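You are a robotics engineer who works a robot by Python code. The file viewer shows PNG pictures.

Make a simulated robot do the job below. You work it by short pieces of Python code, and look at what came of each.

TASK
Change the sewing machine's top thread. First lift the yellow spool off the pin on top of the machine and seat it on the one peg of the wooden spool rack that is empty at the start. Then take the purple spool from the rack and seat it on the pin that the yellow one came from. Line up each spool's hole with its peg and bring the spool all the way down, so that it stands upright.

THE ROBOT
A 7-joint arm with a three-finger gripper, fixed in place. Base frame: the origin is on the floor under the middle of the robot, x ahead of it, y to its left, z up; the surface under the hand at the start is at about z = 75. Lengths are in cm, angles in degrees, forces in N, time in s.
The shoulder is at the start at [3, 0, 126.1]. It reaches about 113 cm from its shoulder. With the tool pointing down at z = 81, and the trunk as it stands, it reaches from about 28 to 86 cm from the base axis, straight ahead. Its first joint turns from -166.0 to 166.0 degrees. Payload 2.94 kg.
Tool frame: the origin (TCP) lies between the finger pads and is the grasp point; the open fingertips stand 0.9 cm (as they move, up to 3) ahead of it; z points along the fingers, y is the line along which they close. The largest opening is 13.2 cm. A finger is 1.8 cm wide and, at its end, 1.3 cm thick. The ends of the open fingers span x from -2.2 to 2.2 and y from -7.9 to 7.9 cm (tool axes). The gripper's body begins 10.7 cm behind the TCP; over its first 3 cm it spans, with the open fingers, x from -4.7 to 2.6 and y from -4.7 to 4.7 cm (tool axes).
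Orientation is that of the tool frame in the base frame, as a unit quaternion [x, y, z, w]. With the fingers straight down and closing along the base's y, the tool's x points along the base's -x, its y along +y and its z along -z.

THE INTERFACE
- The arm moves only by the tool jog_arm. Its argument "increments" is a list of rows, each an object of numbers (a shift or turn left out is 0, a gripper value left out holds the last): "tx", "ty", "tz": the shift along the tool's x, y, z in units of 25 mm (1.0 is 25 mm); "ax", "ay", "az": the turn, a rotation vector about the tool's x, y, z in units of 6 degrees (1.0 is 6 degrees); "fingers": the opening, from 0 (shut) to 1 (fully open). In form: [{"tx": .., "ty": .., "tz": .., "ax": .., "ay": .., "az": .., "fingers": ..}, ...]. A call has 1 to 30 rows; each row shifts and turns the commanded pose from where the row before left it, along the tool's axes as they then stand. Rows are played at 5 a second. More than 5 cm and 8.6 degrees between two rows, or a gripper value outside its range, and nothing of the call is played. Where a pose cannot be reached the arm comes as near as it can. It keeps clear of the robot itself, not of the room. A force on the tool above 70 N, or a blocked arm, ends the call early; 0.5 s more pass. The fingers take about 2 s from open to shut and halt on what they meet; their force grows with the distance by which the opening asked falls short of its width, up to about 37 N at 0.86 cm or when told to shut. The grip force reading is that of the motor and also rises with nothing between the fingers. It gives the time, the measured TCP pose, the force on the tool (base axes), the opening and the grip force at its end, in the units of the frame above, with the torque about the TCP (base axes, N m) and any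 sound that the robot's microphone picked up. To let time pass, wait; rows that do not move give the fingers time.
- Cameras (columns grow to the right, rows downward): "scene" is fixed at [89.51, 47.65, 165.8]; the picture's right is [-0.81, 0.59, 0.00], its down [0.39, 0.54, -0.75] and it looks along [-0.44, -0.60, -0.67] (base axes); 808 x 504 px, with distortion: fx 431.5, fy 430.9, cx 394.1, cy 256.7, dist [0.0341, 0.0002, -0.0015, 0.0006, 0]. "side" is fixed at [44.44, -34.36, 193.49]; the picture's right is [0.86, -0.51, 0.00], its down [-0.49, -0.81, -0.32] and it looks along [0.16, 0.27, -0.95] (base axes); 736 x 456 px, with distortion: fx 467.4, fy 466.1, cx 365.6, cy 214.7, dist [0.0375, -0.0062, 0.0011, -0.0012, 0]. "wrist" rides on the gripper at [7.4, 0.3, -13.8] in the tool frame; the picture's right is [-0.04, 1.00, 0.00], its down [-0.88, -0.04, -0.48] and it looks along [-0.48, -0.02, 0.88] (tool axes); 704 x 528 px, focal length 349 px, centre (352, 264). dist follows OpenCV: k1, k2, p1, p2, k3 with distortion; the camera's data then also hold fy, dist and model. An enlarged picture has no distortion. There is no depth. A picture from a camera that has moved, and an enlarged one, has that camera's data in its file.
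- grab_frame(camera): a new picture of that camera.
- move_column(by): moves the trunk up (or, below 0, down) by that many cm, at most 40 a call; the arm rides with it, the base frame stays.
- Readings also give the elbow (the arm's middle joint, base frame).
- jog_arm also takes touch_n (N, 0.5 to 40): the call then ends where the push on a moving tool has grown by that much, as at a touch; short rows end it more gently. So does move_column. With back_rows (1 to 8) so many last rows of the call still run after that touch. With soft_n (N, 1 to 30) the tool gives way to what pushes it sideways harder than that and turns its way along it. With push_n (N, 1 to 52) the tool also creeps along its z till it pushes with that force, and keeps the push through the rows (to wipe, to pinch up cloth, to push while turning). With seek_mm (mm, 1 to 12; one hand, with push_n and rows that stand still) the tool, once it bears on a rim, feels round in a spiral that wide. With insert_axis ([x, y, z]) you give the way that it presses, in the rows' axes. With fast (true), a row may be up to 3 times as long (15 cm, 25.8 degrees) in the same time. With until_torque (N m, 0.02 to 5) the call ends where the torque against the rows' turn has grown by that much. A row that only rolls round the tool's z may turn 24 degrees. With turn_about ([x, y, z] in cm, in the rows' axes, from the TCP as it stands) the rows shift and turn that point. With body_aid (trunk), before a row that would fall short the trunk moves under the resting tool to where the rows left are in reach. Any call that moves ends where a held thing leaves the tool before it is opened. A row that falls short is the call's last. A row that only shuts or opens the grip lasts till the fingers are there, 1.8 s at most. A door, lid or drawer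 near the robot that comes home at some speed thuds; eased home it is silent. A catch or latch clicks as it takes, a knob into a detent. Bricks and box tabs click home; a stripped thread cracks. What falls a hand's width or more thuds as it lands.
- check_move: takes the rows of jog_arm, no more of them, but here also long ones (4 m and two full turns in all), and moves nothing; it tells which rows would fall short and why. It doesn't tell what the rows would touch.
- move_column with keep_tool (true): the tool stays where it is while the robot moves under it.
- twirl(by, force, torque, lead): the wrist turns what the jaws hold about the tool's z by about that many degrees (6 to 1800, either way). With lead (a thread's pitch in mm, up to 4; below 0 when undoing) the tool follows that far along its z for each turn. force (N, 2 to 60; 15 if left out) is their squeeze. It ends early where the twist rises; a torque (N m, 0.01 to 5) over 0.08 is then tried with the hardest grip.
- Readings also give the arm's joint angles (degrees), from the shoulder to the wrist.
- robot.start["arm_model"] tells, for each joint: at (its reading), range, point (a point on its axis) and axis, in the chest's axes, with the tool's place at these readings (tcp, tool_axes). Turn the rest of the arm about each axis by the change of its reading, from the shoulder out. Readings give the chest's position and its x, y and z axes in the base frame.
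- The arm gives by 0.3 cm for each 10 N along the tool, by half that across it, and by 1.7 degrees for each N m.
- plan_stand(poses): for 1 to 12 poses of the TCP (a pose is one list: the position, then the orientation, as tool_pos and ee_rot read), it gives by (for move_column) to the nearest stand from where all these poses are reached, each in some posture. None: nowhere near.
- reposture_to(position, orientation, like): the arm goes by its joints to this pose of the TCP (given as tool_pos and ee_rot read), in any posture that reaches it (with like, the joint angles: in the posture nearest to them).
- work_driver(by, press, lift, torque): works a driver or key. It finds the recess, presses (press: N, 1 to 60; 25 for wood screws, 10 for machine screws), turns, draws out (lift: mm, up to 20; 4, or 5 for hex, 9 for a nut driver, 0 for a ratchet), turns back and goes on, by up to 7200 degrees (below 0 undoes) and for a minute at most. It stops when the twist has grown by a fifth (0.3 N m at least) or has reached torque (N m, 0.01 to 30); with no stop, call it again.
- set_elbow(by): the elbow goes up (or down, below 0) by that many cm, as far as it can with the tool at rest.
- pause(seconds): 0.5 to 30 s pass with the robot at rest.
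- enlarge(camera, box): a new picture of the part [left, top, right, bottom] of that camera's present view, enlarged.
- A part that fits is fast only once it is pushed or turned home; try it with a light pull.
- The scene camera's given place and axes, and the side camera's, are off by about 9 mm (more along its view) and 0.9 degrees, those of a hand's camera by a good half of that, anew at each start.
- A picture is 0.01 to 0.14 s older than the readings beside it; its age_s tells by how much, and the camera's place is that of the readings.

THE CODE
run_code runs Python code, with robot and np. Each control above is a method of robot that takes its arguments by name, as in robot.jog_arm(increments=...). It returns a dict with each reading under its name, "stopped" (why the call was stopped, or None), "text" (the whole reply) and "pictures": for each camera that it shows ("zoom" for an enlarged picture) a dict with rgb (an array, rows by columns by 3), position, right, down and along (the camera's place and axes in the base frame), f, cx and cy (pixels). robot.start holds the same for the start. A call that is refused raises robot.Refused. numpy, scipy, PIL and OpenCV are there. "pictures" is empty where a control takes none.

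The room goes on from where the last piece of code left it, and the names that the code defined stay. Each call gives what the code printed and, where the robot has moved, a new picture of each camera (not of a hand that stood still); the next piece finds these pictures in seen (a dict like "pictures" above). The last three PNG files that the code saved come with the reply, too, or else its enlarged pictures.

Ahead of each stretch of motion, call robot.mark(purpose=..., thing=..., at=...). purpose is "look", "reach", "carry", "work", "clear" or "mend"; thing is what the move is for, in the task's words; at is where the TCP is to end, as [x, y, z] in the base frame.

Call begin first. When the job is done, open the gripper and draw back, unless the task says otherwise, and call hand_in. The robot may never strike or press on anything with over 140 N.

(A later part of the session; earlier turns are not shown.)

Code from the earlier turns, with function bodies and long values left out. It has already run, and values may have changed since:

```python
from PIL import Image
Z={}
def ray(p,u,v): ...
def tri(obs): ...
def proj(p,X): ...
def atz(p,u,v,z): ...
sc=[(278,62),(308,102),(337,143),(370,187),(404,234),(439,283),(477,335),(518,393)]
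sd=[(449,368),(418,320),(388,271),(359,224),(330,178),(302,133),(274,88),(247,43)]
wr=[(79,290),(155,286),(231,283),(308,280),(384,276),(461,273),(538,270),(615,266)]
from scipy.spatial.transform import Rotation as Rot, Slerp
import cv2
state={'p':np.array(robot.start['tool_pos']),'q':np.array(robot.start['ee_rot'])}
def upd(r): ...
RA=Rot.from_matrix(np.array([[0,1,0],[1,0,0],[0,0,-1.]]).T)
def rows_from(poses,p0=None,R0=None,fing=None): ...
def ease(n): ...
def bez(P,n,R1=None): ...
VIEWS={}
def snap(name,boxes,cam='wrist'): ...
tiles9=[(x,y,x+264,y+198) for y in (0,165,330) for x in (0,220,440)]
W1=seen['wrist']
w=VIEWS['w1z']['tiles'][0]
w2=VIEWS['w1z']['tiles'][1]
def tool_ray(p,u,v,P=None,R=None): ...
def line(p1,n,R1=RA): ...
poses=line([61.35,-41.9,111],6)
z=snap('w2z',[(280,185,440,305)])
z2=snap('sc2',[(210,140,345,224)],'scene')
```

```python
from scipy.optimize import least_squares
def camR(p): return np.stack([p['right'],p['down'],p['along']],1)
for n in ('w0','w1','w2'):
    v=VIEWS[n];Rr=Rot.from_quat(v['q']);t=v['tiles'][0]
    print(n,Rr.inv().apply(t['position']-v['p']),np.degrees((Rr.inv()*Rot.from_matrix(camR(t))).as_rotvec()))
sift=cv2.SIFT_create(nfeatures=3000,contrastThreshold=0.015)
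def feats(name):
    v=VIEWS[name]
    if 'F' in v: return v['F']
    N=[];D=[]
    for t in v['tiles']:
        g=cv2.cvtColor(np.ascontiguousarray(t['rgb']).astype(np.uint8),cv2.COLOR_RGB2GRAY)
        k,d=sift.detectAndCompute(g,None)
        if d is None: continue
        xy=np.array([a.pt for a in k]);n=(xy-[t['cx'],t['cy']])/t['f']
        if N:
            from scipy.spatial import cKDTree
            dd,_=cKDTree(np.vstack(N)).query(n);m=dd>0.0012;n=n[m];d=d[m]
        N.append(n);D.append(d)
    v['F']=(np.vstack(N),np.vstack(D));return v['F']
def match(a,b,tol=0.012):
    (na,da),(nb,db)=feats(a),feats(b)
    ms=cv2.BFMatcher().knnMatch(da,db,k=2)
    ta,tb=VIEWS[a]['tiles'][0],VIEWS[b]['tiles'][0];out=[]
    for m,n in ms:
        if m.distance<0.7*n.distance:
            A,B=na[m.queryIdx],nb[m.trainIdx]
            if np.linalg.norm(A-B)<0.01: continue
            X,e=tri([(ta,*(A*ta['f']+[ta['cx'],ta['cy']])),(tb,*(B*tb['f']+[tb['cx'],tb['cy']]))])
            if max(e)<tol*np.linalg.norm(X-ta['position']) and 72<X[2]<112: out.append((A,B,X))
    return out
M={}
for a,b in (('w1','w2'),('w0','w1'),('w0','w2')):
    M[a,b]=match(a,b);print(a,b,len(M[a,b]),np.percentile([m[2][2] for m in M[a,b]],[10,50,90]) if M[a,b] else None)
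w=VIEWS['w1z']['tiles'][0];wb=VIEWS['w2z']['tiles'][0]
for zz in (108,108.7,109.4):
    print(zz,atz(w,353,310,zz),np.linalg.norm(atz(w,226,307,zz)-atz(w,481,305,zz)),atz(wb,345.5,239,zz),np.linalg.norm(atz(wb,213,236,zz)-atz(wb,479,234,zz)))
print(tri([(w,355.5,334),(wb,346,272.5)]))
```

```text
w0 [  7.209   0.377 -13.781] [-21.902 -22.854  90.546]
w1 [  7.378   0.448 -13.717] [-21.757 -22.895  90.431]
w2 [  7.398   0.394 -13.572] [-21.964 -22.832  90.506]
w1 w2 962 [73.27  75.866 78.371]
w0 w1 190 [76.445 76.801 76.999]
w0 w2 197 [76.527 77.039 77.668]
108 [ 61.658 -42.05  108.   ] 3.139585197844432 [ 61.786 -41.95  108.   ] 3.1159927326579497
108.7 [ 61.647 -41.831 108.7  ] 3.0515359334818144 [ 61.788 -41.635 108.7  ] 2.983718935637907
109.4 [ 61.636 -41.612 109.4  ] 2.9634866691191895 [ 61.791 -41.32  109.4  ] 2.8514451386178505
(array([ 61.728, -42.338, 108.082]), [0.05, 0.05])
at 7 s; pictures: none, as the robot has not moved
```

```python
print({k:v for k,v in seen['wrist'].items() if k!='rgb'})
print({k:v for k,v in wb.items() if k!='rgb'})
print({k:v for k,v in w.items() if k!='rgb'})
def nrm(p,u,v): return np.array([(u-p['cx'])/p['f'],(v-p['cy'])/p['f']])
# named points: name -> list of (view, normalised xy, sigma)
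NP={}
def add(nm,view,p,u,v,s=1.0): NP.setdefault(nm,[]).append((view,nrm(p,u,v),s/p['f']))
VIEWS['sc']=dict(tiles=[Z['sc_y']],cam='scene');VIEWS['sd']=dict(tiles=[Z['sd_y']],cam='side')
for i,(a,b,c) in enumerate(zip(sc,sd,wr)):
    add(f'peg{i}','sc',Z['sc_rack'],*a);add(f'peg{i}','sd',Z['sd_rack'],*b);add(f'peg{i}','w0',Z['wr_rack'],*c)
add('pap1','sc',Z['sc_rack'],274,242);add('pap1','sd',Z['sd_rack'],449,249);add('pap1','w0',Z['wr_rack'],281,360)
add('pap2','sc',Z['sc_rack'],331,409);add('pap2','sd',Z['sd_rack'],397,106);add('pap2','w0',Z['wr_rack'],485,393)
add('pin','sc',Z['sc_y'],359,184);add('pin','sd',Z['sd_y'],402,220);add('pin','w1',w,355.5,334);add('pin','w2',wb,346,272.5)
add('ytop','sc',Z['sc_y'],364,205,1.5);add('ytop','sd',Z['sd_y'],396,220,1.5);add('ytop','w1',w,353,310,1.5);add('ytop','w2',wb,345.5,239,1.5)
add('post','sc',Z['sc_y'],366,94,1.5);add('post','sd',VIEWS['sd0']['tiles'][3],405,339,1.5);add('post','w1',w2,225,404,1.5)
add('wind','sc',Z['sc_y'],398,122,1.5);add('wind','sd',VIEWS['sd0']['tiles'][3],350,243,1.5);add('wind','w1',VIEWS['w1f']['tiles'][0],496,468,1.5)
add('brush','sd',Z['sd_y'],674,149,2);add('brush','sc',Z['sc_mach'],192,342,2);add('brush','w2',VIEWS['w2']['tiles'][5],114,45,2)
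def BA(wviews,pairs,sp=0.07,sr=0.1,nm=120):
    idx={v:i for i,v in enumerate(wviews)}
    rng=np.random.default_rng(0);PM={}
    for k in pairs:
        ms=M[k];sel=rng.permutation(len(ms))[:nm]
        PM[k]=(np.array([ms[i][0] for i in sel]),np.array([ms[i][1] for i in sel]))
    def cams(x):
        C={}
        for v,i in idx.items():
            t=VIEWS[v]['tiles'][0];R0=camR(t);U,_,Vt=np.linalg.svd(R0);R0=U@Vt;e=x[18+6*i:24+6*i]
            C[v]=(t['position']+R0@x[0:3]+e[:3],Rot.from_rotvec(np.radians(e[3:])).as_matrix()@R0@Rot.from_rotvec(np.radians(x[3:6])).as_matrix())
        for v,o in (('sc',6),('sd',12)):
            t=VIEWS[v]['tiles'][0];R0=camR(t);U,_,Vt=np.linalg.svd(R0);R0=U@Vt
            C[v]=(t['position']+R0@x[o:o+3],R0@Rot.from_rotvec(np.radians(x[o+3:o+6])).as_matrix())
        return C
    def pt(C,obs):
        A=np.zeros((3,3));b=np.zeros(3);X=None
        for it in range(2):
            A[:]=0;b[:]=0
            for v,n,s in obs:
                o,Rm=C[v];d=Rm@np.r_[n,1];d/=np.linalg.norm(d)
                wt=1 if X is None else 1/(s*np.linalg.norm(X-o))**2
                Mx=(np.eye(3)-np.outer(d,d))*wt;A+=Mx;b+=Mx@o
            X=np.linalg.solve(A,b)
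        return X
    def res(x,ret=False):
        C=cams(x);r=[x[0:3]/0.35,x[3:6]/0.35,x[6:9]/[.5,.5,.9],x[9:12]/.6,x[12:15]/[.5,.5,.9],x[15:18]/.6]
        for i in range(len(wviews)): r+=[x[18+6*i:21+6*i]/sp,x[21+6*i:24+6*i]/sr]
        PT={};info={}
        for k,obs in NP.items():
            obs=[o for o in obs if o[0] in C]
            if len(obs)<2: continue
            X=pt(C,obs);PT[k]=X;rr=[]
            for v,n,s in obs:
                o,Rm=C[v];c=Rm.T@(X-o);rr.append((c[:2]/c[2]-n)/s)
            r+=rr;info[k]=np.abs(np.concatenate(rr)).max()
        for (a,b),(A,B) in PM.items():
            (oa,Ra),(ob,Rb)=C[a],C[b]
            da=np.c_[A,np.ones(len(A))]@Ra.T;db=np.c_[B,np.ones(len(B))]@Rb.T;t=ob-oa
            la=np.cross(t,db)@Ra;lb=np.cross(t,da)@Rb
            e=np.einsum('ij,ij->i',np.cross(t,db),da)/np.sqrt((la[:,:2]**2).sum(1)+(lb[:,:2]**2).sum(1))*930/0.6
            info[a,b]=np.median(abs(e));r.append(np.sign(e)*np.sqrt(4*np.log1p(e**2/4)))
        if ret: return C,PT,info
        return np.concatenate(r)
    s=least_squares(res,np.zeros(18+6*len(wviews)))
    C,PT,info=res(s.x,True)
    cov=np.linalg.inv(s.jac.T@s.jac)
    return s.x,C,PT,info,np.sqrt(np.diag(cov)),s.cost
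for sp,sr in ((0.005,0.005),(0.07,0.1)):
    x,C,PT,info,sg,cost=BA(['w0','w1','w2'],list(M),sp,sr)
    print(cost);print(x.reshape(-1,6));print(sg[:6]);print({k:round(v,2) for k,v in info.items()})
    for k in PT: print(k,PT[k])
```

```text
{'position': array([ 61.84, -34.53, 124.49]), 'right': array([ 0.999, -0.043, -0.004]), 'down': array([-0.036, -0.88 ,  0.473]), 'along': array([-0.024, -0.473, -0.881]), 'f': 349.4, 'cx': 352.0, 'cy': 264.0, 'age_s': 0.034}
{'position': array([ 61.84, -34.53, 124.49]), 'right': array([ 0.999, -0.043, -0.004]), 'down': array([-0.036, -0.88 ,  0.473]), 'along': array([-0.024, -0.473, -0.881]), 'f': 1537.3, 'cx': 316.8, 'cy': 347.6, 'age_s': 0.034}
{'position': array([ 61.27, -34.24, 132.96]), 'right': array([ 0.999, -0.044,  0.002]), 'down': array([-0.04 , -0.881,  0.47 ]), 'along': array([-0.019, -0.47 , -0.882]), 'f': 2084.5, 'cx': 298.3, 'cy': 705.5, 'age_s': 0.05}
159.8560031106922
[[-0.188 -0.095  0.593  0.116  0.404  0.072]
 [ 0.224  0.56   0.114  0.093 -0.583 -1.264]
 [-0.361 -0.225 -0.576 -0.37  -0.177 -0.372]
 [-0.    -0.     0.001 -0.    -0.002 -0.002]
 [ 0.013  0.016 -0.004  0.014 -0.009  0.017]
 [-0.013 -0.016  0.002 -0.012  0.009 -0.015]]
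[0.117 0.18  0.283 0.038 0.1   0.186]
{'peg0': np.float64(0.54), 'peg1': np.float64(0.92), 'peg2': np.float64(0.41), 'peg3': np.float64(0.35), 'peg4': np.float64(0.18), 'peg5': np.float64(0.55), 'peg6': np.float64(0.55), 'peg7': np.float64(0.7), 'pap1': np.float64(0.54), 'pap2': np.float64(0.8), 'pin': np.float64(1.02), 'ytop': np.float64(0.93), 'post': np.float64(0.58), 'wind': np.float64(1.34), 'brush': np.float64(0.7), ('w1', 'w2'): np.float64(0.5), ('w0', 'w1'): np.float64(0.38), ('w0', 'w2'): np.float64(0.28)}
peg0 [ 63.793 -11.853  80.361]
peg1 [63.745 -7.621 80.304]
peg2 [63.772 -3.371 80.44 ]
peg3 [63.77   0.888 80.463]
peg4 [63.752  5.116 80.425]
peg5 [63.774  9.342 80.429]
peg6 [63.778 13.597 80.5  ]
peg7 [63.8   17.904 80.395]
pap1 [69.761 -2.598 74.374]
pap2 [72.452  9.826 74.291]
pin [ 61.68  -42.228 108.157]
ytop [ 61.685 -42.186 107.336]
post [ 57.121 -53.843 104.43 ]
wind [ 57.099 -50.856 104.791]
brush [ 79.763 -48.734  74.536]
87.21608429897871
[[-0.098  0.204  0.282  0.023  0.209  0.317]
 [-0.104  0.329 -0.73   0.123 -0.418 -0.995]
 [-0.154 -0.397 -0.915 -0.38  -0.167 -0.127]
 [-0.001  0.002 -0.027  0.042 -0.046 -0.046]
 [ 0.023  0.023 -0.051  0.025 -0.022  0.041]
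 [-0.028 -0.036  0.072  0.021  0.037 -0.01 ]]
[0.168 0.204 0.292 0.098 0.129 0.2  ]
{'peg0': np.float64(0.21), 'peg1': np.float64(0.66), 'peg2': np.float64(0.44), 'peg3': np.float64(0.35), 'peg4': np.float64(0.25), 'peg5': np.float64(0.55), 'peg6': np.float64(0.49), 'peg7': np.float64(0.66), 'pap1': np.float64(0.5), 'pap2': np.float64(0.69), 'pin': np.float64(0.46), 'ytop': np.float64(0.42), 'post': np.float64(0.5), 'wind': np.float64(0.68), 'brush': np.float64(0.24), ('w1', 'w2'): np.float64(0.13), ('w0', 'w1'): np.float64(0.23), ('w0', 'w2'): np.float64(0.27)}
peg0 [ 63.955 -11.932  80.687]
peg1 [63.93  -7.694 80.614]
peg2 [63.98  -3.436 80.735]
peg3 [64.001  0.833 80.741]
peg4 [64.007  5.072 80.686]
peg5 [64.053  9.311 80.673]
peg6 [64.08  13.58  80.726]
peg7 [64.127 17.904 80.603]
pap1 [69.998 -2.696 74.649]
pap2 [72.772  9.747 74.507]
pin [ 61.699 -42.299 108.804]
ytop [ 61.703 -42.263 107.978]
post [ 57.112 -53.833 105.083]
wind [ 57.115 -50.853 105.426]
brush [ 79.703 -48.91   75.092]
at 7 s; pictures: none, as the robot has not moved
```

```python
# fingertip corners (pad face, tip edge) in w2z and w1z[1]
def tipfit(p,pts,gap,Rc):
    # Rc: camera axes in tool frame; unknown camera position relative to fingertip plane centre, half width tweak
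    def res(x):
        hw=x[3];g=gap/2+x[4];s=1.3+x[5]
        P3=np.array([[hw,-g,0],[-hw,-g,0],[s+hw,g,0],[s-hw,g,0],[-s+hw,g,0],[-s-hw,g,0]])
        c=(P3-x[:3])@Rc
        uv=c[:,:2]/c[:,2:]*p['f']+[p['cx'],p['cy']]
        return np.r_[(uv-pts).ravel()/2,(hw-.87)/.05,x[4]/.08,x[5]/.03]
    s=least_squares(res,[7.4,.3,-15.6,.87,0,0]);return s.x,s.fun
Rnom=Rot.from_rotvec(np.radians([-21.87,-22.86,90.5]))
Rc=(Rnom*Rot.from_rotvec(np.radians(x[3:6]))).as_matrix()
print(tipfit(wb,np.array([(101,189),(118,334),(565,54),(560,212),(557,276),(553,419)]),5.01,Rc))
print(tipfit(w2,np.array([(137,175),(150,270),(544,80),(538,182),(534,230),(530,319)]),6.58,Rc))
print('BA cam in tool',np.array([7.35,.38,-13.72])+Rnom.apply(x[:3]))
o,Rm=C['w2'];Rt=Rot.from_quat(VIEWS['w2']['q'])
print('spool top rel cam, tool axes',Rt.inv().apply(PT['ytop']-o),'pin',Rt.inv().apply(PT['pin']-o))
def camp(C,v,t): 
    o,Rm=C[v];return dict(t,position=o,right=Rm[:,0],down=Rm[:,1],along=Rm[:,2])
s2=camp(C,'sc',VIEWS['sc2']['tiles'][0])
im=s2['rgb'].copy().astype(np.uint8);im=cv2.resize(im[150:420,250:520],None,fx=3,fy=3,interpolation=cv2.INTER_CUBIC)
for zt in (1.5,2.0,2.5):
    for pt_ in ([.9,-2.5,zt],[-.9,-2.5,zt],[2.2,2.5,zt],[-2.2,2.5,zt]):
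        u=(proj(s2,state['p']+Rt.apply(pt_))-[250,150]+.5)*3
        cv2.circle(im,tuple(int(a) for a in u),2,(255,0,0) if zt==2 else (0,255,255),-1)
for dz in (0,-4,-4.2,-4.5):
    u=(proj(s2,PT['ytop']+[0.92,1.27,dz])-[250,150]+.5)*3;cv2.circle(im,tuple(int(a) for a in u),2,(0,0,255),-1)
Image.fromarray(im).save('a.png')
```

```text
(array([  7.192,   0.066, -15.481,   0.901,  -0.016,  -0.003]), array([-0.243,  0.717,  0.334,  1.56 , -0.404, -0.984, -0.235, -0.058,
        0.314,  0.56 ,  0.298, -1.796,  0.613, -0.196, -0.114]))
(array([  7.234,   0.074, -15.527,   0.871,  -0.011,   0.004]), array([-0.22 ,  0.595,  0.234,  0.09 , -0.486, -0.343, -0.203,  0.076,
        0.543, -0.192,  0.194, -0.228,  0.017, -0.144,  0.129]))
BA cam in tool [  7.042   0.268 -13.569]
spool top rel cam, tool axes [-7.435  0.086 16.411] pin [-7.469  0.077 15.585]
at 7 s; pictures: a.png
```

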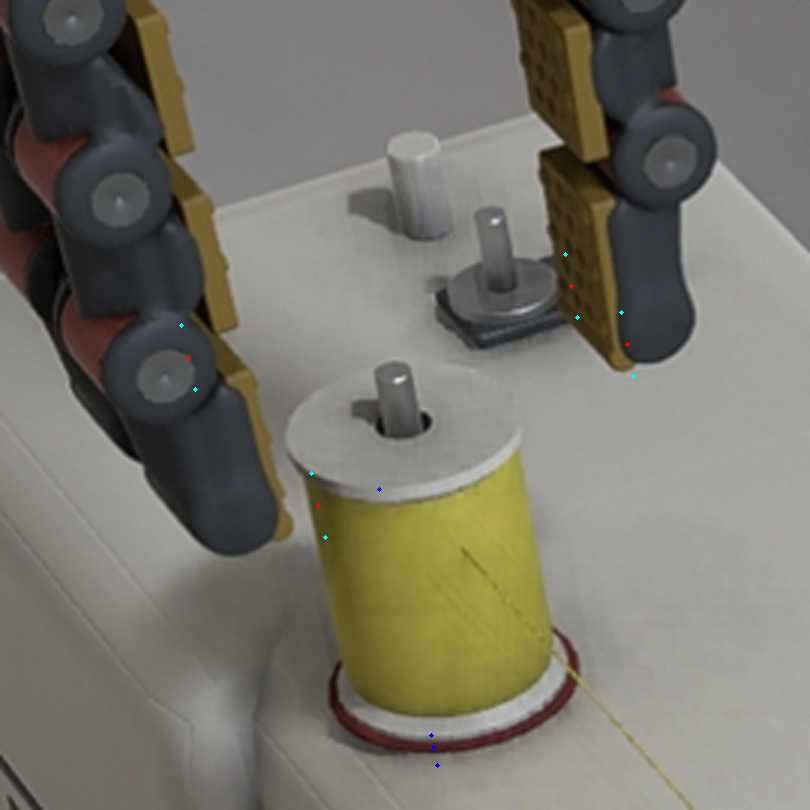

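```python
robot.mark(purpose='reach',thing='yellow spool',at=[61.5,-42.03,107.25])
poses=line([61.5,-42.03,107.25],5)
rows=rows_from(poses,fing=np.linspace(0.37,0.33,5))+[dict(fingers=2.15/13.2),dict(),dict()]
r=upd(robot.jog_arm(increments=rows))
z=snap('w3z',[(270,180,450,315)])
z2=snap('sc3',[(210,140,345,224)],'scene')
for p in z+z2: print(p['f'],p['cx'],p['cy'])
```

```text
time_s: 9.7
tool_pos: [61.56, -42.1, 107.27]
ee_rot: [0.708, 0.706, 0.001, 0.002]
ft_force: [0.1, 0.0, 0.6]
mean force: [-0.13, -0.05, -0.2]
torque: [0.0, 0.01, 0.01]
finger_gap: 2.94
finger_force: 27.9
joint angles: [35.8, 38.6, 14.7, 69.8, 0.1, 56.2, 54.2]
elbow: [30.83, -20.14, 153.3]
joints allow a turn about the tool's z of: [110.0, -220.0]
trunk travel left (down, up): [-32.5, 21.5]
chest position: [0.68, -0.32, 125.99]
chest axes: [[1.0, 0.0, -0.0052], [0.0, 1.0, 0.0024], [0.0052, -0.0024, 1.0]]
1366.5 320.7 328.5
2600.3 1103.0 701.7
at 10 s; pictures: scene, wrist, side, 051_zoom.png, 052_zoom.png
```

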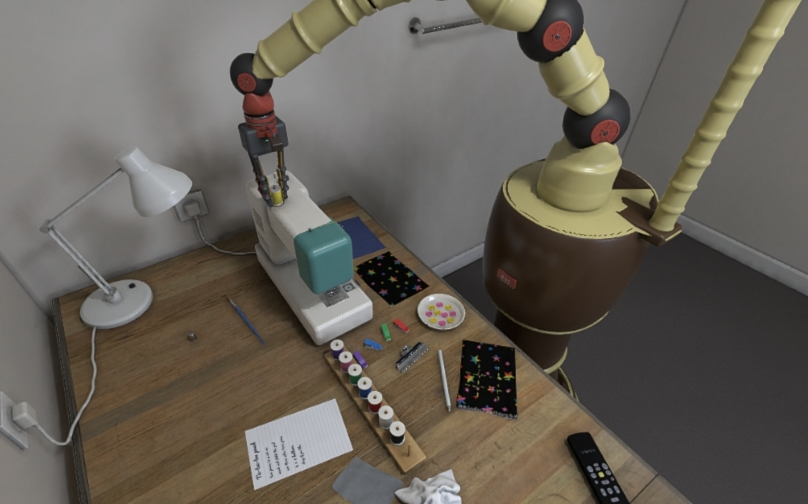

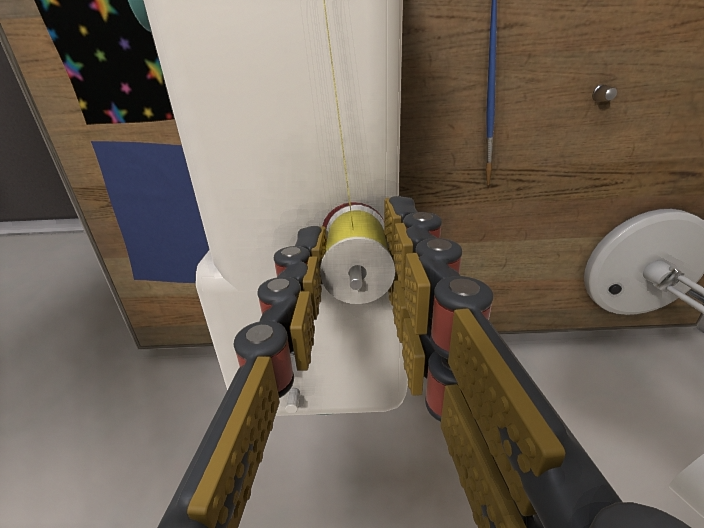

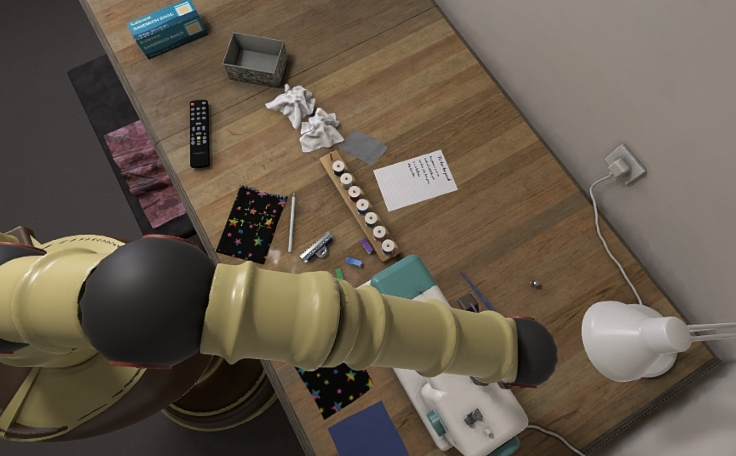

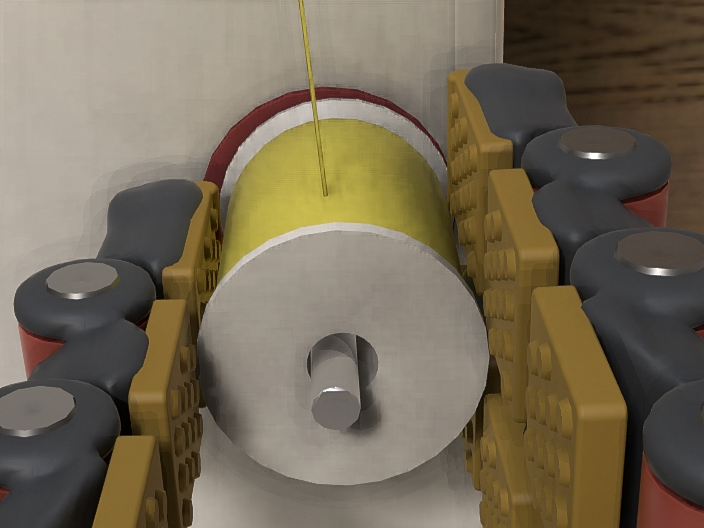

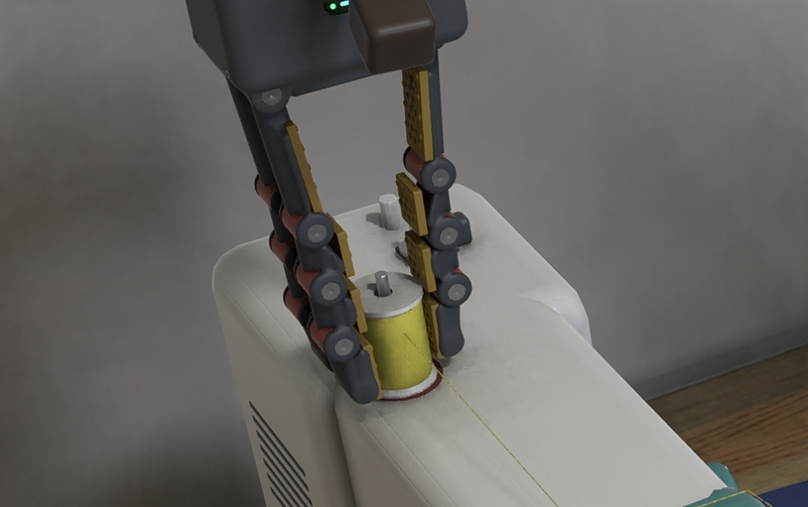

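```python
snap('w3',tiles9[:6]);
GY=dict(p=state['p'].copy(),q=state['q'].copy())
robot.mark(purpose='carry',thing='yellow spool',at=[61.5,-42.05,116])
rows=[dict(tz=-d/2.5) for d in (0.4,0.9,1.4,1.8,1.9,1.5,0.9)]
r=upd(robot.jog_arm(increments=rows))
snap('w4',tiles9[:6]);
z=snap('w4z',[(270,170,450,305)])
z2=snap('sc4',[(210,130,345,214)],'scene')
for p in z+z2: print(p['f'],p['cx'],p['cy'])
```

```text
time_s: 11.6
tool_pos: [61.64, -42.09, 116.09]
ee_rot: [0.708, 0.706, 0.001, 0.002]
ft_force: [1.1, 0.0, -0.1]
torque: [-0.02, -0.03, 0.01]
finger_gap: 2.94
finger_force: 27.6
joint angles: [35.8, 35.1, 11.3, 68.1, 0.1, 64.7, 54.2]
elbow: [29.14, -19.05, 156.86]
joints allow a turn about the tool's z of: [110.0, -220.0]
trunk travel left (down, up): [-32.5, 21.5]
chest position: [0.68, -0.32, 125.99]
chest axes: [[1.0, 0.0, -0.0051], [0.0, 1.0, 0.0024], [0.0051, -0.0024, 1.0]]
1366.5 320.7 367.6
2598.8 1102.4 761.2
at 12 s; pictures: scene, wrist, side, 066_zoom.png, 067_zoom.png, 068_zoom.png
```

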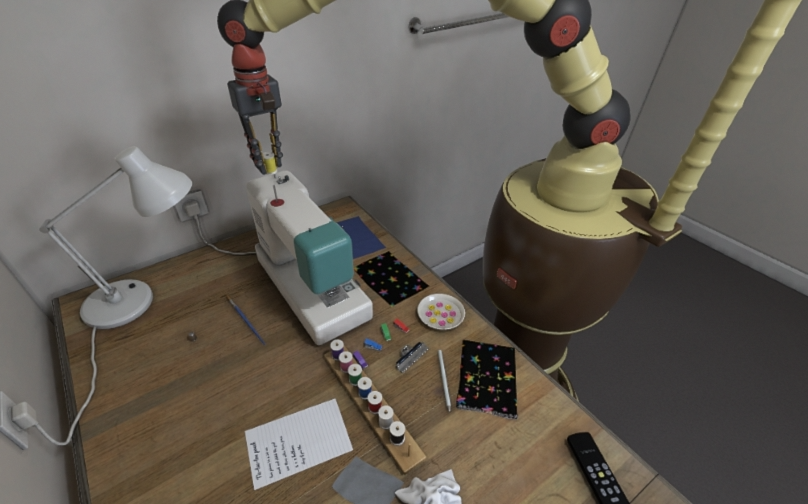

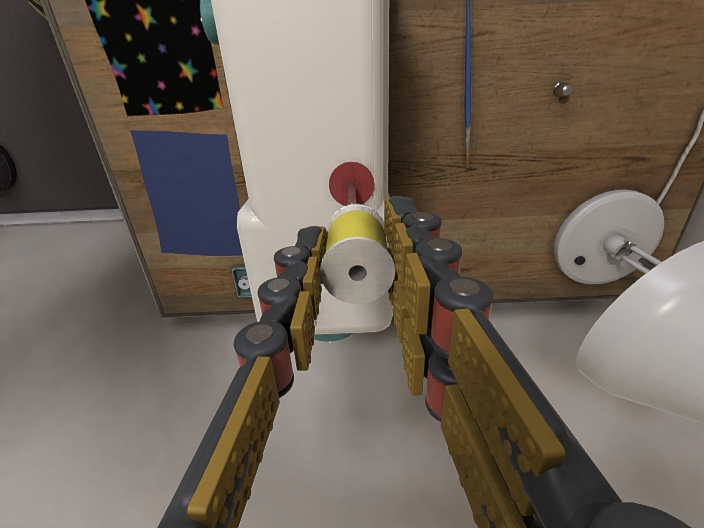

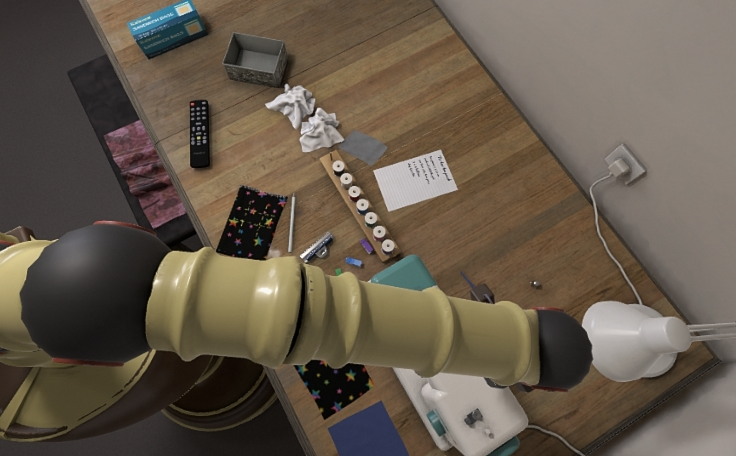

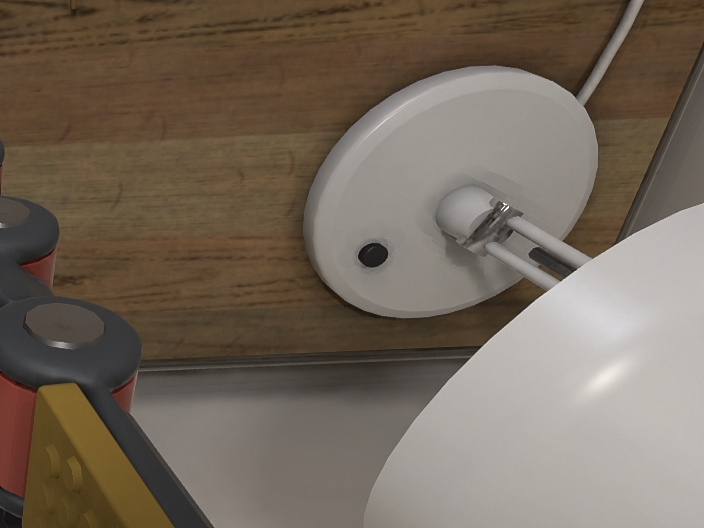

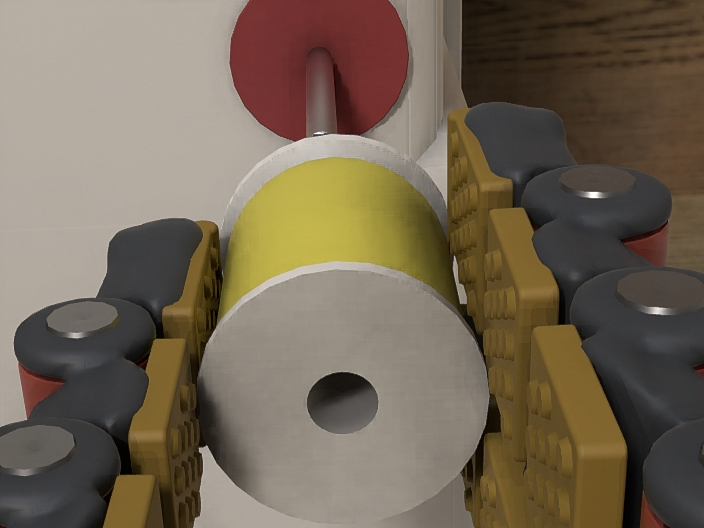

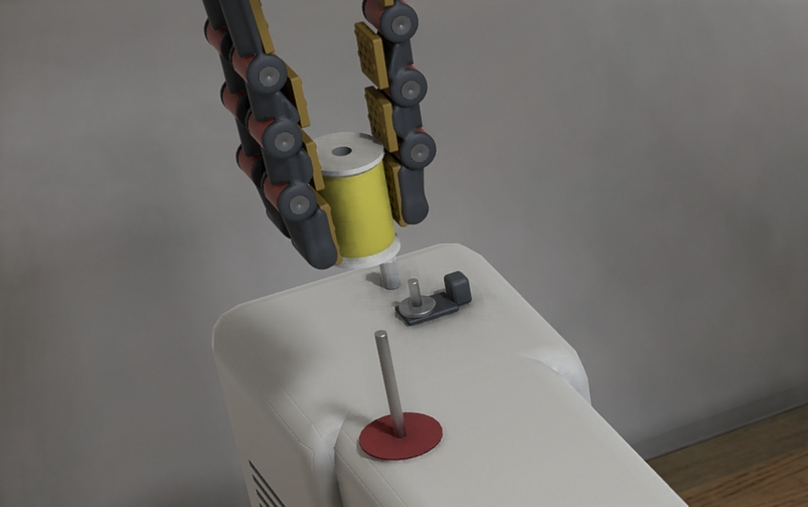

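```python
robot.mark(purpose='carry',thing='yellow spool',at=[63.95,18.05,89.5])
poses=bez([[62.5,-8,118],[63.95,18.05,112],[63.95,18.05,89.5]],22,RA)
print(np.array([p for p,_ in poses]).round(1))
rows=rows_from(poses)
print(robot.check_move(increments=rows)['text'])
r=upd(robot.jog_arm(increments=rows))
snap('w5',tiles9[:6]);
z=snap('w5z',[(270,150,470,300),(295,150,413,238)])
z2=snap('sc5',[(340,380,475,464)],'scene')
for p in z+z2: print(p['f'],p['cx'],p['cy'])
```

```text
[[ 61.7 -41.2 116.1]
 [ 61.7 -39.1 116.2]
 [ 61.8 -35.6 116.4]
 [ 61.9 -31.8 116.4]
 [ 62.  -28.  116.4]
 [ 62.2 -24.2 116.3]
 [ 62.3 -20.4 116.1]
 [ 62.4 -16.6 115.7]
 [ 62.6 -12.9 115.3]
 [ 62.7  -9.1 114.7]
 [ 62.9  -5.4 113.8]
 [ 63.   -1.7 112.8]
 [ 63.2   1.8 111.5]
 [ 63.3   5.3 109.9]
 [ 63.5   8.5 108. ]
 [ 63.6  11.5 105.6]
 [ 63.7  14.  102.7]
 [ 63.8  15.9  99.5]
 [ 63.9  17.3  95.9]
 [ 63.9  17.9  92.5]
 [ 63.9  18.   90.4]
 [ 64.   18.   89.5]]
every row is in reach
time_s: 17.1
tool_pos: [63.87, 17.93, 89.28]
ee_rot: [0.707, 0.707, -0.002, 0.0]
ft_force: [0.1, -0.2, -0.2]
torque: [0.01, 0.0, -0.01]
finger_gap: 2.94
finger_force: 27.8
joint angles: [-16.4, 39.5, 27.9, 79.0, 0.0, 33.4, 106.5]
elbow: [38.13, 10.29, 148.73]
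joints allow a turn about the tool's z of: [60.0, -270.0]
trunk travel left (down, up): [-32.5, 21.5]
chest position: [0.73, 0.34, 126.51]
chest axes: [[1.0, 0.0, -0.0058], [0.0, 1.0, -0.0024], [0.0058, 0.0024, 1.0]]
1229.9 288.6 401.3
2084.5 340.1 681.6
2589.5 324.1 -735.7
at 17 s; pictures: scene, wrist, side, 078_zoom.png, 079_zoom.png, 080_zoom.png
```

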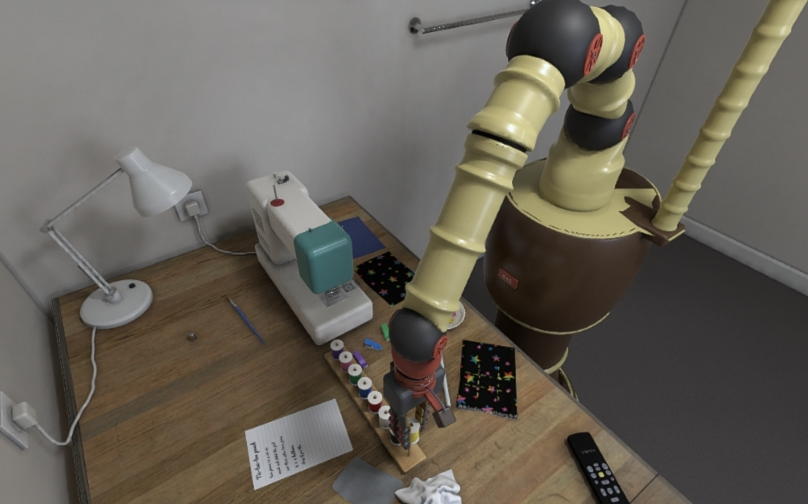

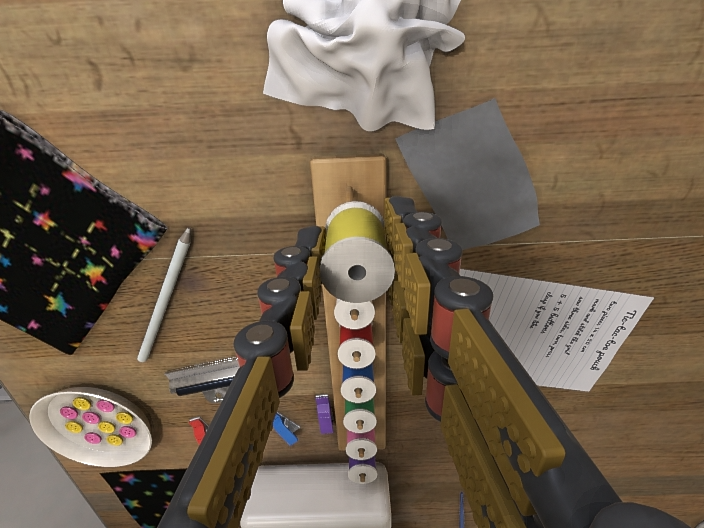

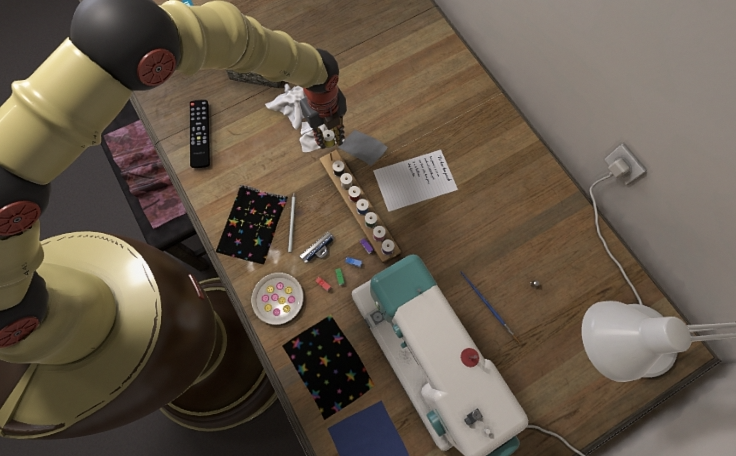

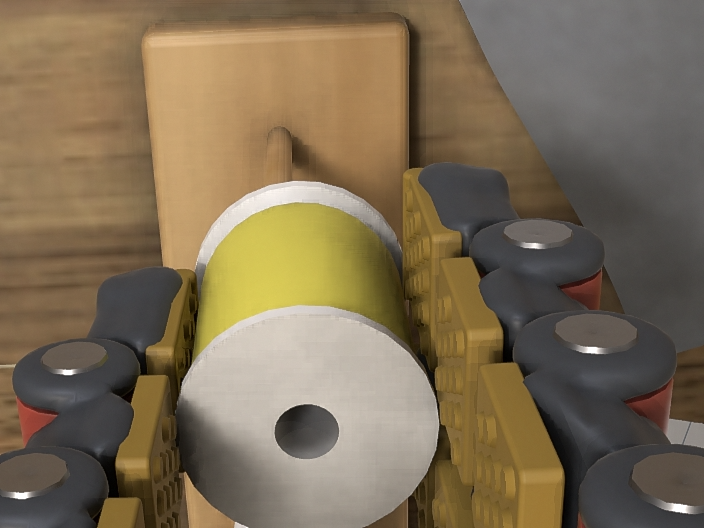

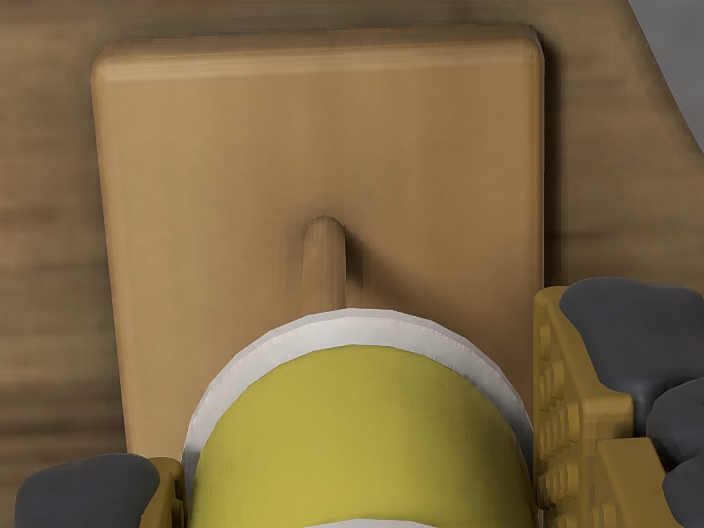

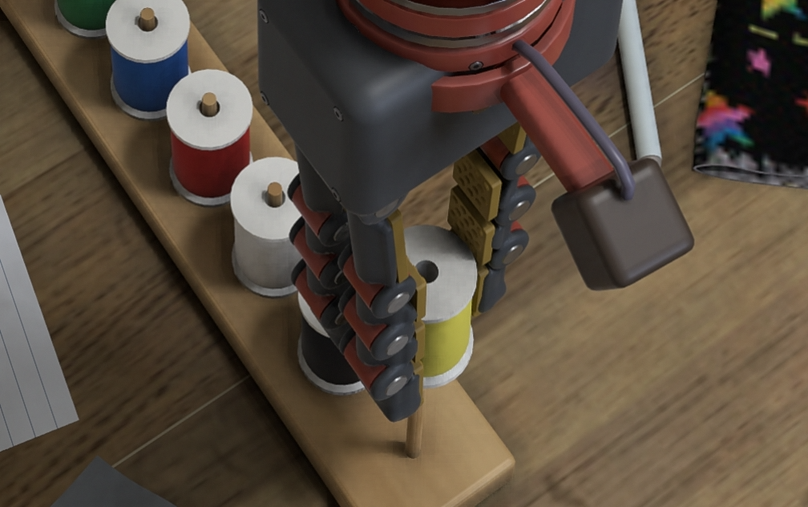

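```python
z=snap('sd5',[(275,105,398,181)],'side')
z2=snap('w5p',[(270,290,450,425),(270,390,450,525)])
for p in z+z2: print(p['f'],p['cx'],p['cy'])
```

```text
2789.9 541.0 655.9
1366.5 320.7 -101.7
1366.5 320.7 -492.8
at 17 s; pictures: 082_zoom.png, 083_zoom.png, 084_zoom.png
```

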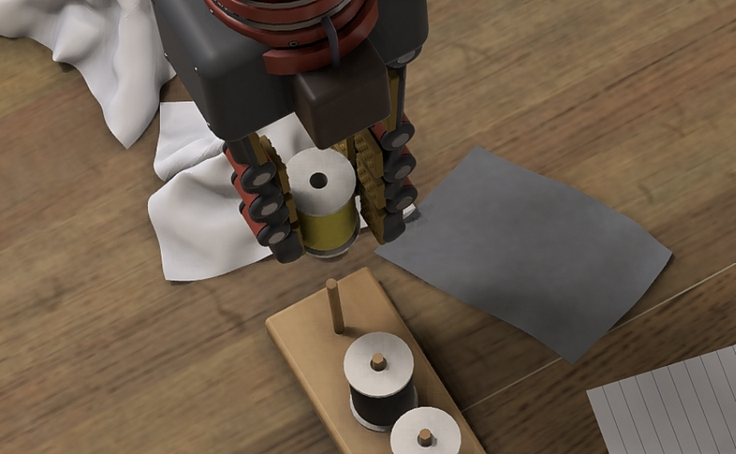

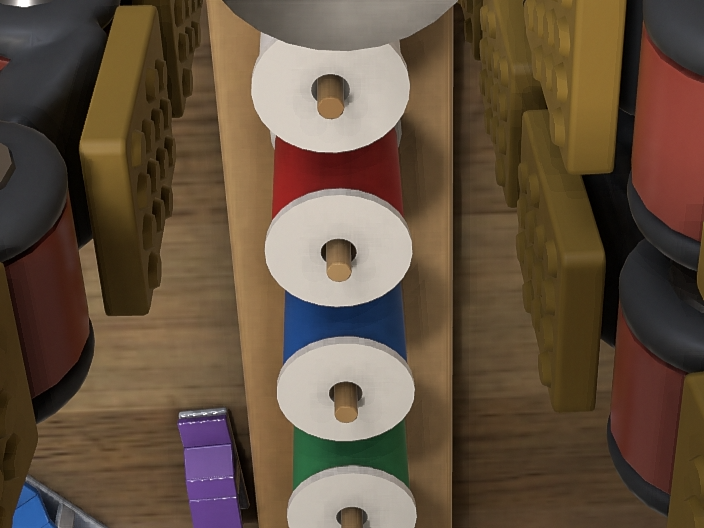

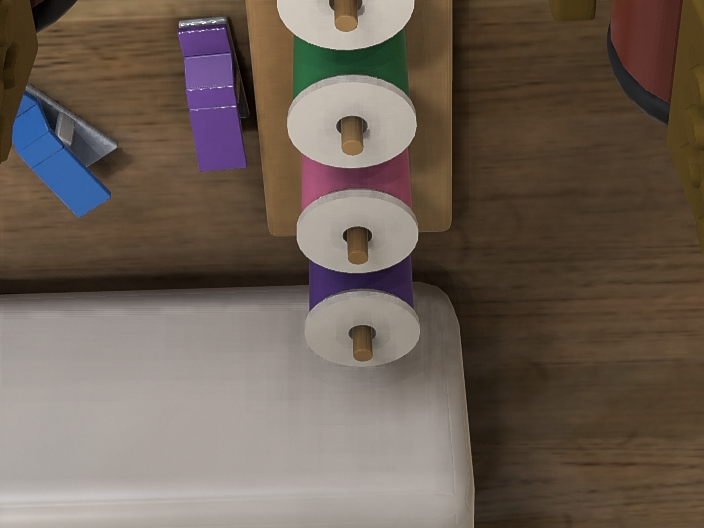

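```python
pa,pb=VIEWS['w5p']['tiles'];sd5=VIEWS['sd5']['tiles'][0];sc5=VIEWS['sc5']['tiles'][0];w5a,w5b=VIEWS['w5z']['tiles']
w3z=VIEWS['w3z']['tiles'][0];w4z=VIEWS['w4z']['tiles'][0];sc4=VIEWS['sc4']['tiles'][0]
add('peg5','w5',pa,331,108);add('peg4','w5',pa,339,272);add('peg3','w5',pa,346.5,414)
add('peg2','w5',pb,352.5,147);add('peg1','w5',pb,358.5,257.5);add('peg0','w5',pb,363,355)
add('peg7','sd',sd5,331,284);add('peg6','sd',sd5,378,358.5);add('peg5','sd',sd5,425,435)
add('peg5','sc',sc5,275,188);add('peg4','sc',sc5,209,98);add('peg3','sc',sc5,147,13)
add('base7','w5',w5b,324.5,235.5,2);add('base7','sd',sd5,339,329,1.5);add('base7','sc',sc5,413,452,1.5)
add('hole5','w5',w5a,307,431.5);add('hole5','sd',sd5,318.5,180);add('hole5','sc',sc5,427,271,1.5)
add('hole4','w4',w4z,342.5,402.5);add('hole4','sc',sc4,341.5,151)
add('pin','w3',w3z,336,411);add('pinb','w4',w4z,319.5,58,2);add('pinb','sc',sc4,400,435,1.5)
for a,b in (('w0','w5'),('w1','w3'),('w2','w4'),('w3','w4'),('w0','w4')):
    M[a,b]=match(a,b);print(a,b,len(M[a,b]))
x,C,PT,info,sg,cost=BA(['w0','w1','w2','w3','w4','w5'],list(M),0.06,0.1,80)
print(cost);print(x.reshape(-1,6));print(sg[:6]);print({k:round(float(v),2) for k,v in info.items()})
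for k in PT: print(k,PT[k])
print('cam in tool',np.array([7.35,.38,-13.72])+Rnom.apply(x[:3]))
for v,k in (('w4','hole4'),('w5','hole5')):
    o,Rm=C[v];print(v,'hole in cam',Rm.T@(PT[k]-o),'tool',VIEWS[v]['p'])
```

```text
w0 w5 386
w1 w3 856
w2 w4 751
w3 w4 896
w0 w4 199
163.39957290043245
[[-0.262  0.032  0.081  0.08   0.396  0.124]
 [ 0.183  0.247  0.104  0.282 -0.53  -1.371]
 [-0.205 -0.226 -0.924 -0.203 -0.328 -0.37 ]
 [ 0.003 -0.007  0.045  0.034 -0.047 -0.014]
 [ 0.006 -0.003 -0.079 -0.009 -0.013  0.052]
 [-0.037 -0.045  0.084 -0.027  0.04   0.001]
 [-0.003  0.03   0.057 -0.036  0.006 -0.039]
 [ 0.014  0.041 -0.058  0.055 -0.025  0.051]
 [ 0.02  -0.021 -0.052  0.068 -0.008 -0.044]]
[0.075 0.163 0.269 0.08  0.092 0.085]
{'peg0': 0.97, 'peg1': 1.28, 'peg2': 0.38, 'peg3': 1.36, 'peg4': 1.08, 'peg5': 0.94, 'peg6': 0.64, 'peg7': 0.75, 'pap1': 0.49, 'pap2': 0.79, 'pin': 0.42, 'ytop': 0.38, 'post': 0.64, 'wind': 0.56, 'brush': 0.78, 'base7': 0.91, 'hole5': 0.25, 'hole4': 0.21, 'pinb': 0.55, ('w1', 'w2'): 0.16, ('w0', 'w1'): 0.22, ('w0', 'w2'): 0.26, ('w0', 'w5'): 0.22, ('w1', 'w3'): 0.13, ('w2', 'w4'): 0.18, ('w3', 'w4'): 0.16, ('w0', 'w4'): 0.24}
peg0 [ 63.63  -11.692  81.527]
peg1 [63.62  -7.485 81.547]
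peg2 [63.625 -3.273 81.574]
peg3 [63.624  0.939 81.626]
peg4 [63.616  5.138 81.64 ]
peg5 [63.624  9.357 81.679]
peg6 [63.643 13.587 81.674]
peg7 [63.655 17.86  81.571]
pap1 [69.563 -2.493 75.55 ]
pap2 [72.233  9.845 75.512]
pin [ 61.592 -42.029 108.961]
ytop [ 61.596 -41.987 108.155]
post [ 57.081 -53.524 105.274]
wind [ 57.072 -50.556 105.619]
brush [ 79.466 -48.38   75.743]
base7 [63.639 17.8   76.954]
hole5 [63.992 18.207 90.434]
hole4 [ 61.7   -42.017 117.104]
pinb [ 61.612 -41.978 104.098]
cam in tool [  7.296   0.115 -13.664]
w4 hole in cam [ 0.231  0.37  14.512] tool [ 61.64 -42.09 116.09]
w5 hole in cam [ 0.214  0.35  14.269] tool [63.87 17.93 89.28]
at 17 s; pictures: none, as the robot has not moved
```

```python
def rel(d,n,fing=None):
    # relative base-frame move, orientation kept
    s=np.diff(np.r_[0,ease(n)]);rows=[]
    for i,a in enumerate(s):
        t=RA.inv().apply(np.array(d,float)*a)/2.5
        row=dict(tx=float(t[0]),ty=float(t[1]),tz=float(t[2]))
        if fing is not None: row['fingers']=float(fing[i])
        rows.append(row)
    return rows
robot.mark(purpose='carry',thing='yellow spool',at=[63.52,17.58,79.95])
r=upd(robot.jog_arm(increments=rel([-0.35,-0.35,-4.1],5)))
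snap('w6',tiles9[:6]);
z=snap('w6z',[(270,170,450,305)])
z2=snap('sc6',[(340,400,475,484)],'scene')
z3=snap('sd6',[(275,115,398,191)],'side')
for p in z+z2+z3: print(p['f'],p['cx'],p['cy'])
```

```text
time_s: 18.5
tool_pos: [63.45, 17.49, 85.13]
ee_rot: [0.707, 0.707, -0.002, 0.0]
ft_force: [-1.0, 0.3, -0.7]
torque: [0.0, 0.02, -0.02]
finger_gap: 2.94
finger_force: 28.0
joint angles: [-16.2, 42.9, 29.1, 77.5, -0.1, 30.2, 106.3]
elbow: [39.44, 10.6, 145.99]
joints allow a turn about the tool's z of: [60.0, -270.0]
trunk travel left (down, up): [-33.0, 21.0]
chest position: [0.73, 0.35, 126.51]
chest axes: [[1.0, 0.0, -0.0059], [0.0, 1.0, -0.0024], [0.0059, 0.0024, 1.0]]
1366.5 320.7 367.6
2592.7 324.1 -855.3
2789.9 541.0 596.0
at 18 s; pictures: scene, wrist, side, 092_zoom.png, 093_zoom.png, 094_zoom.png
```

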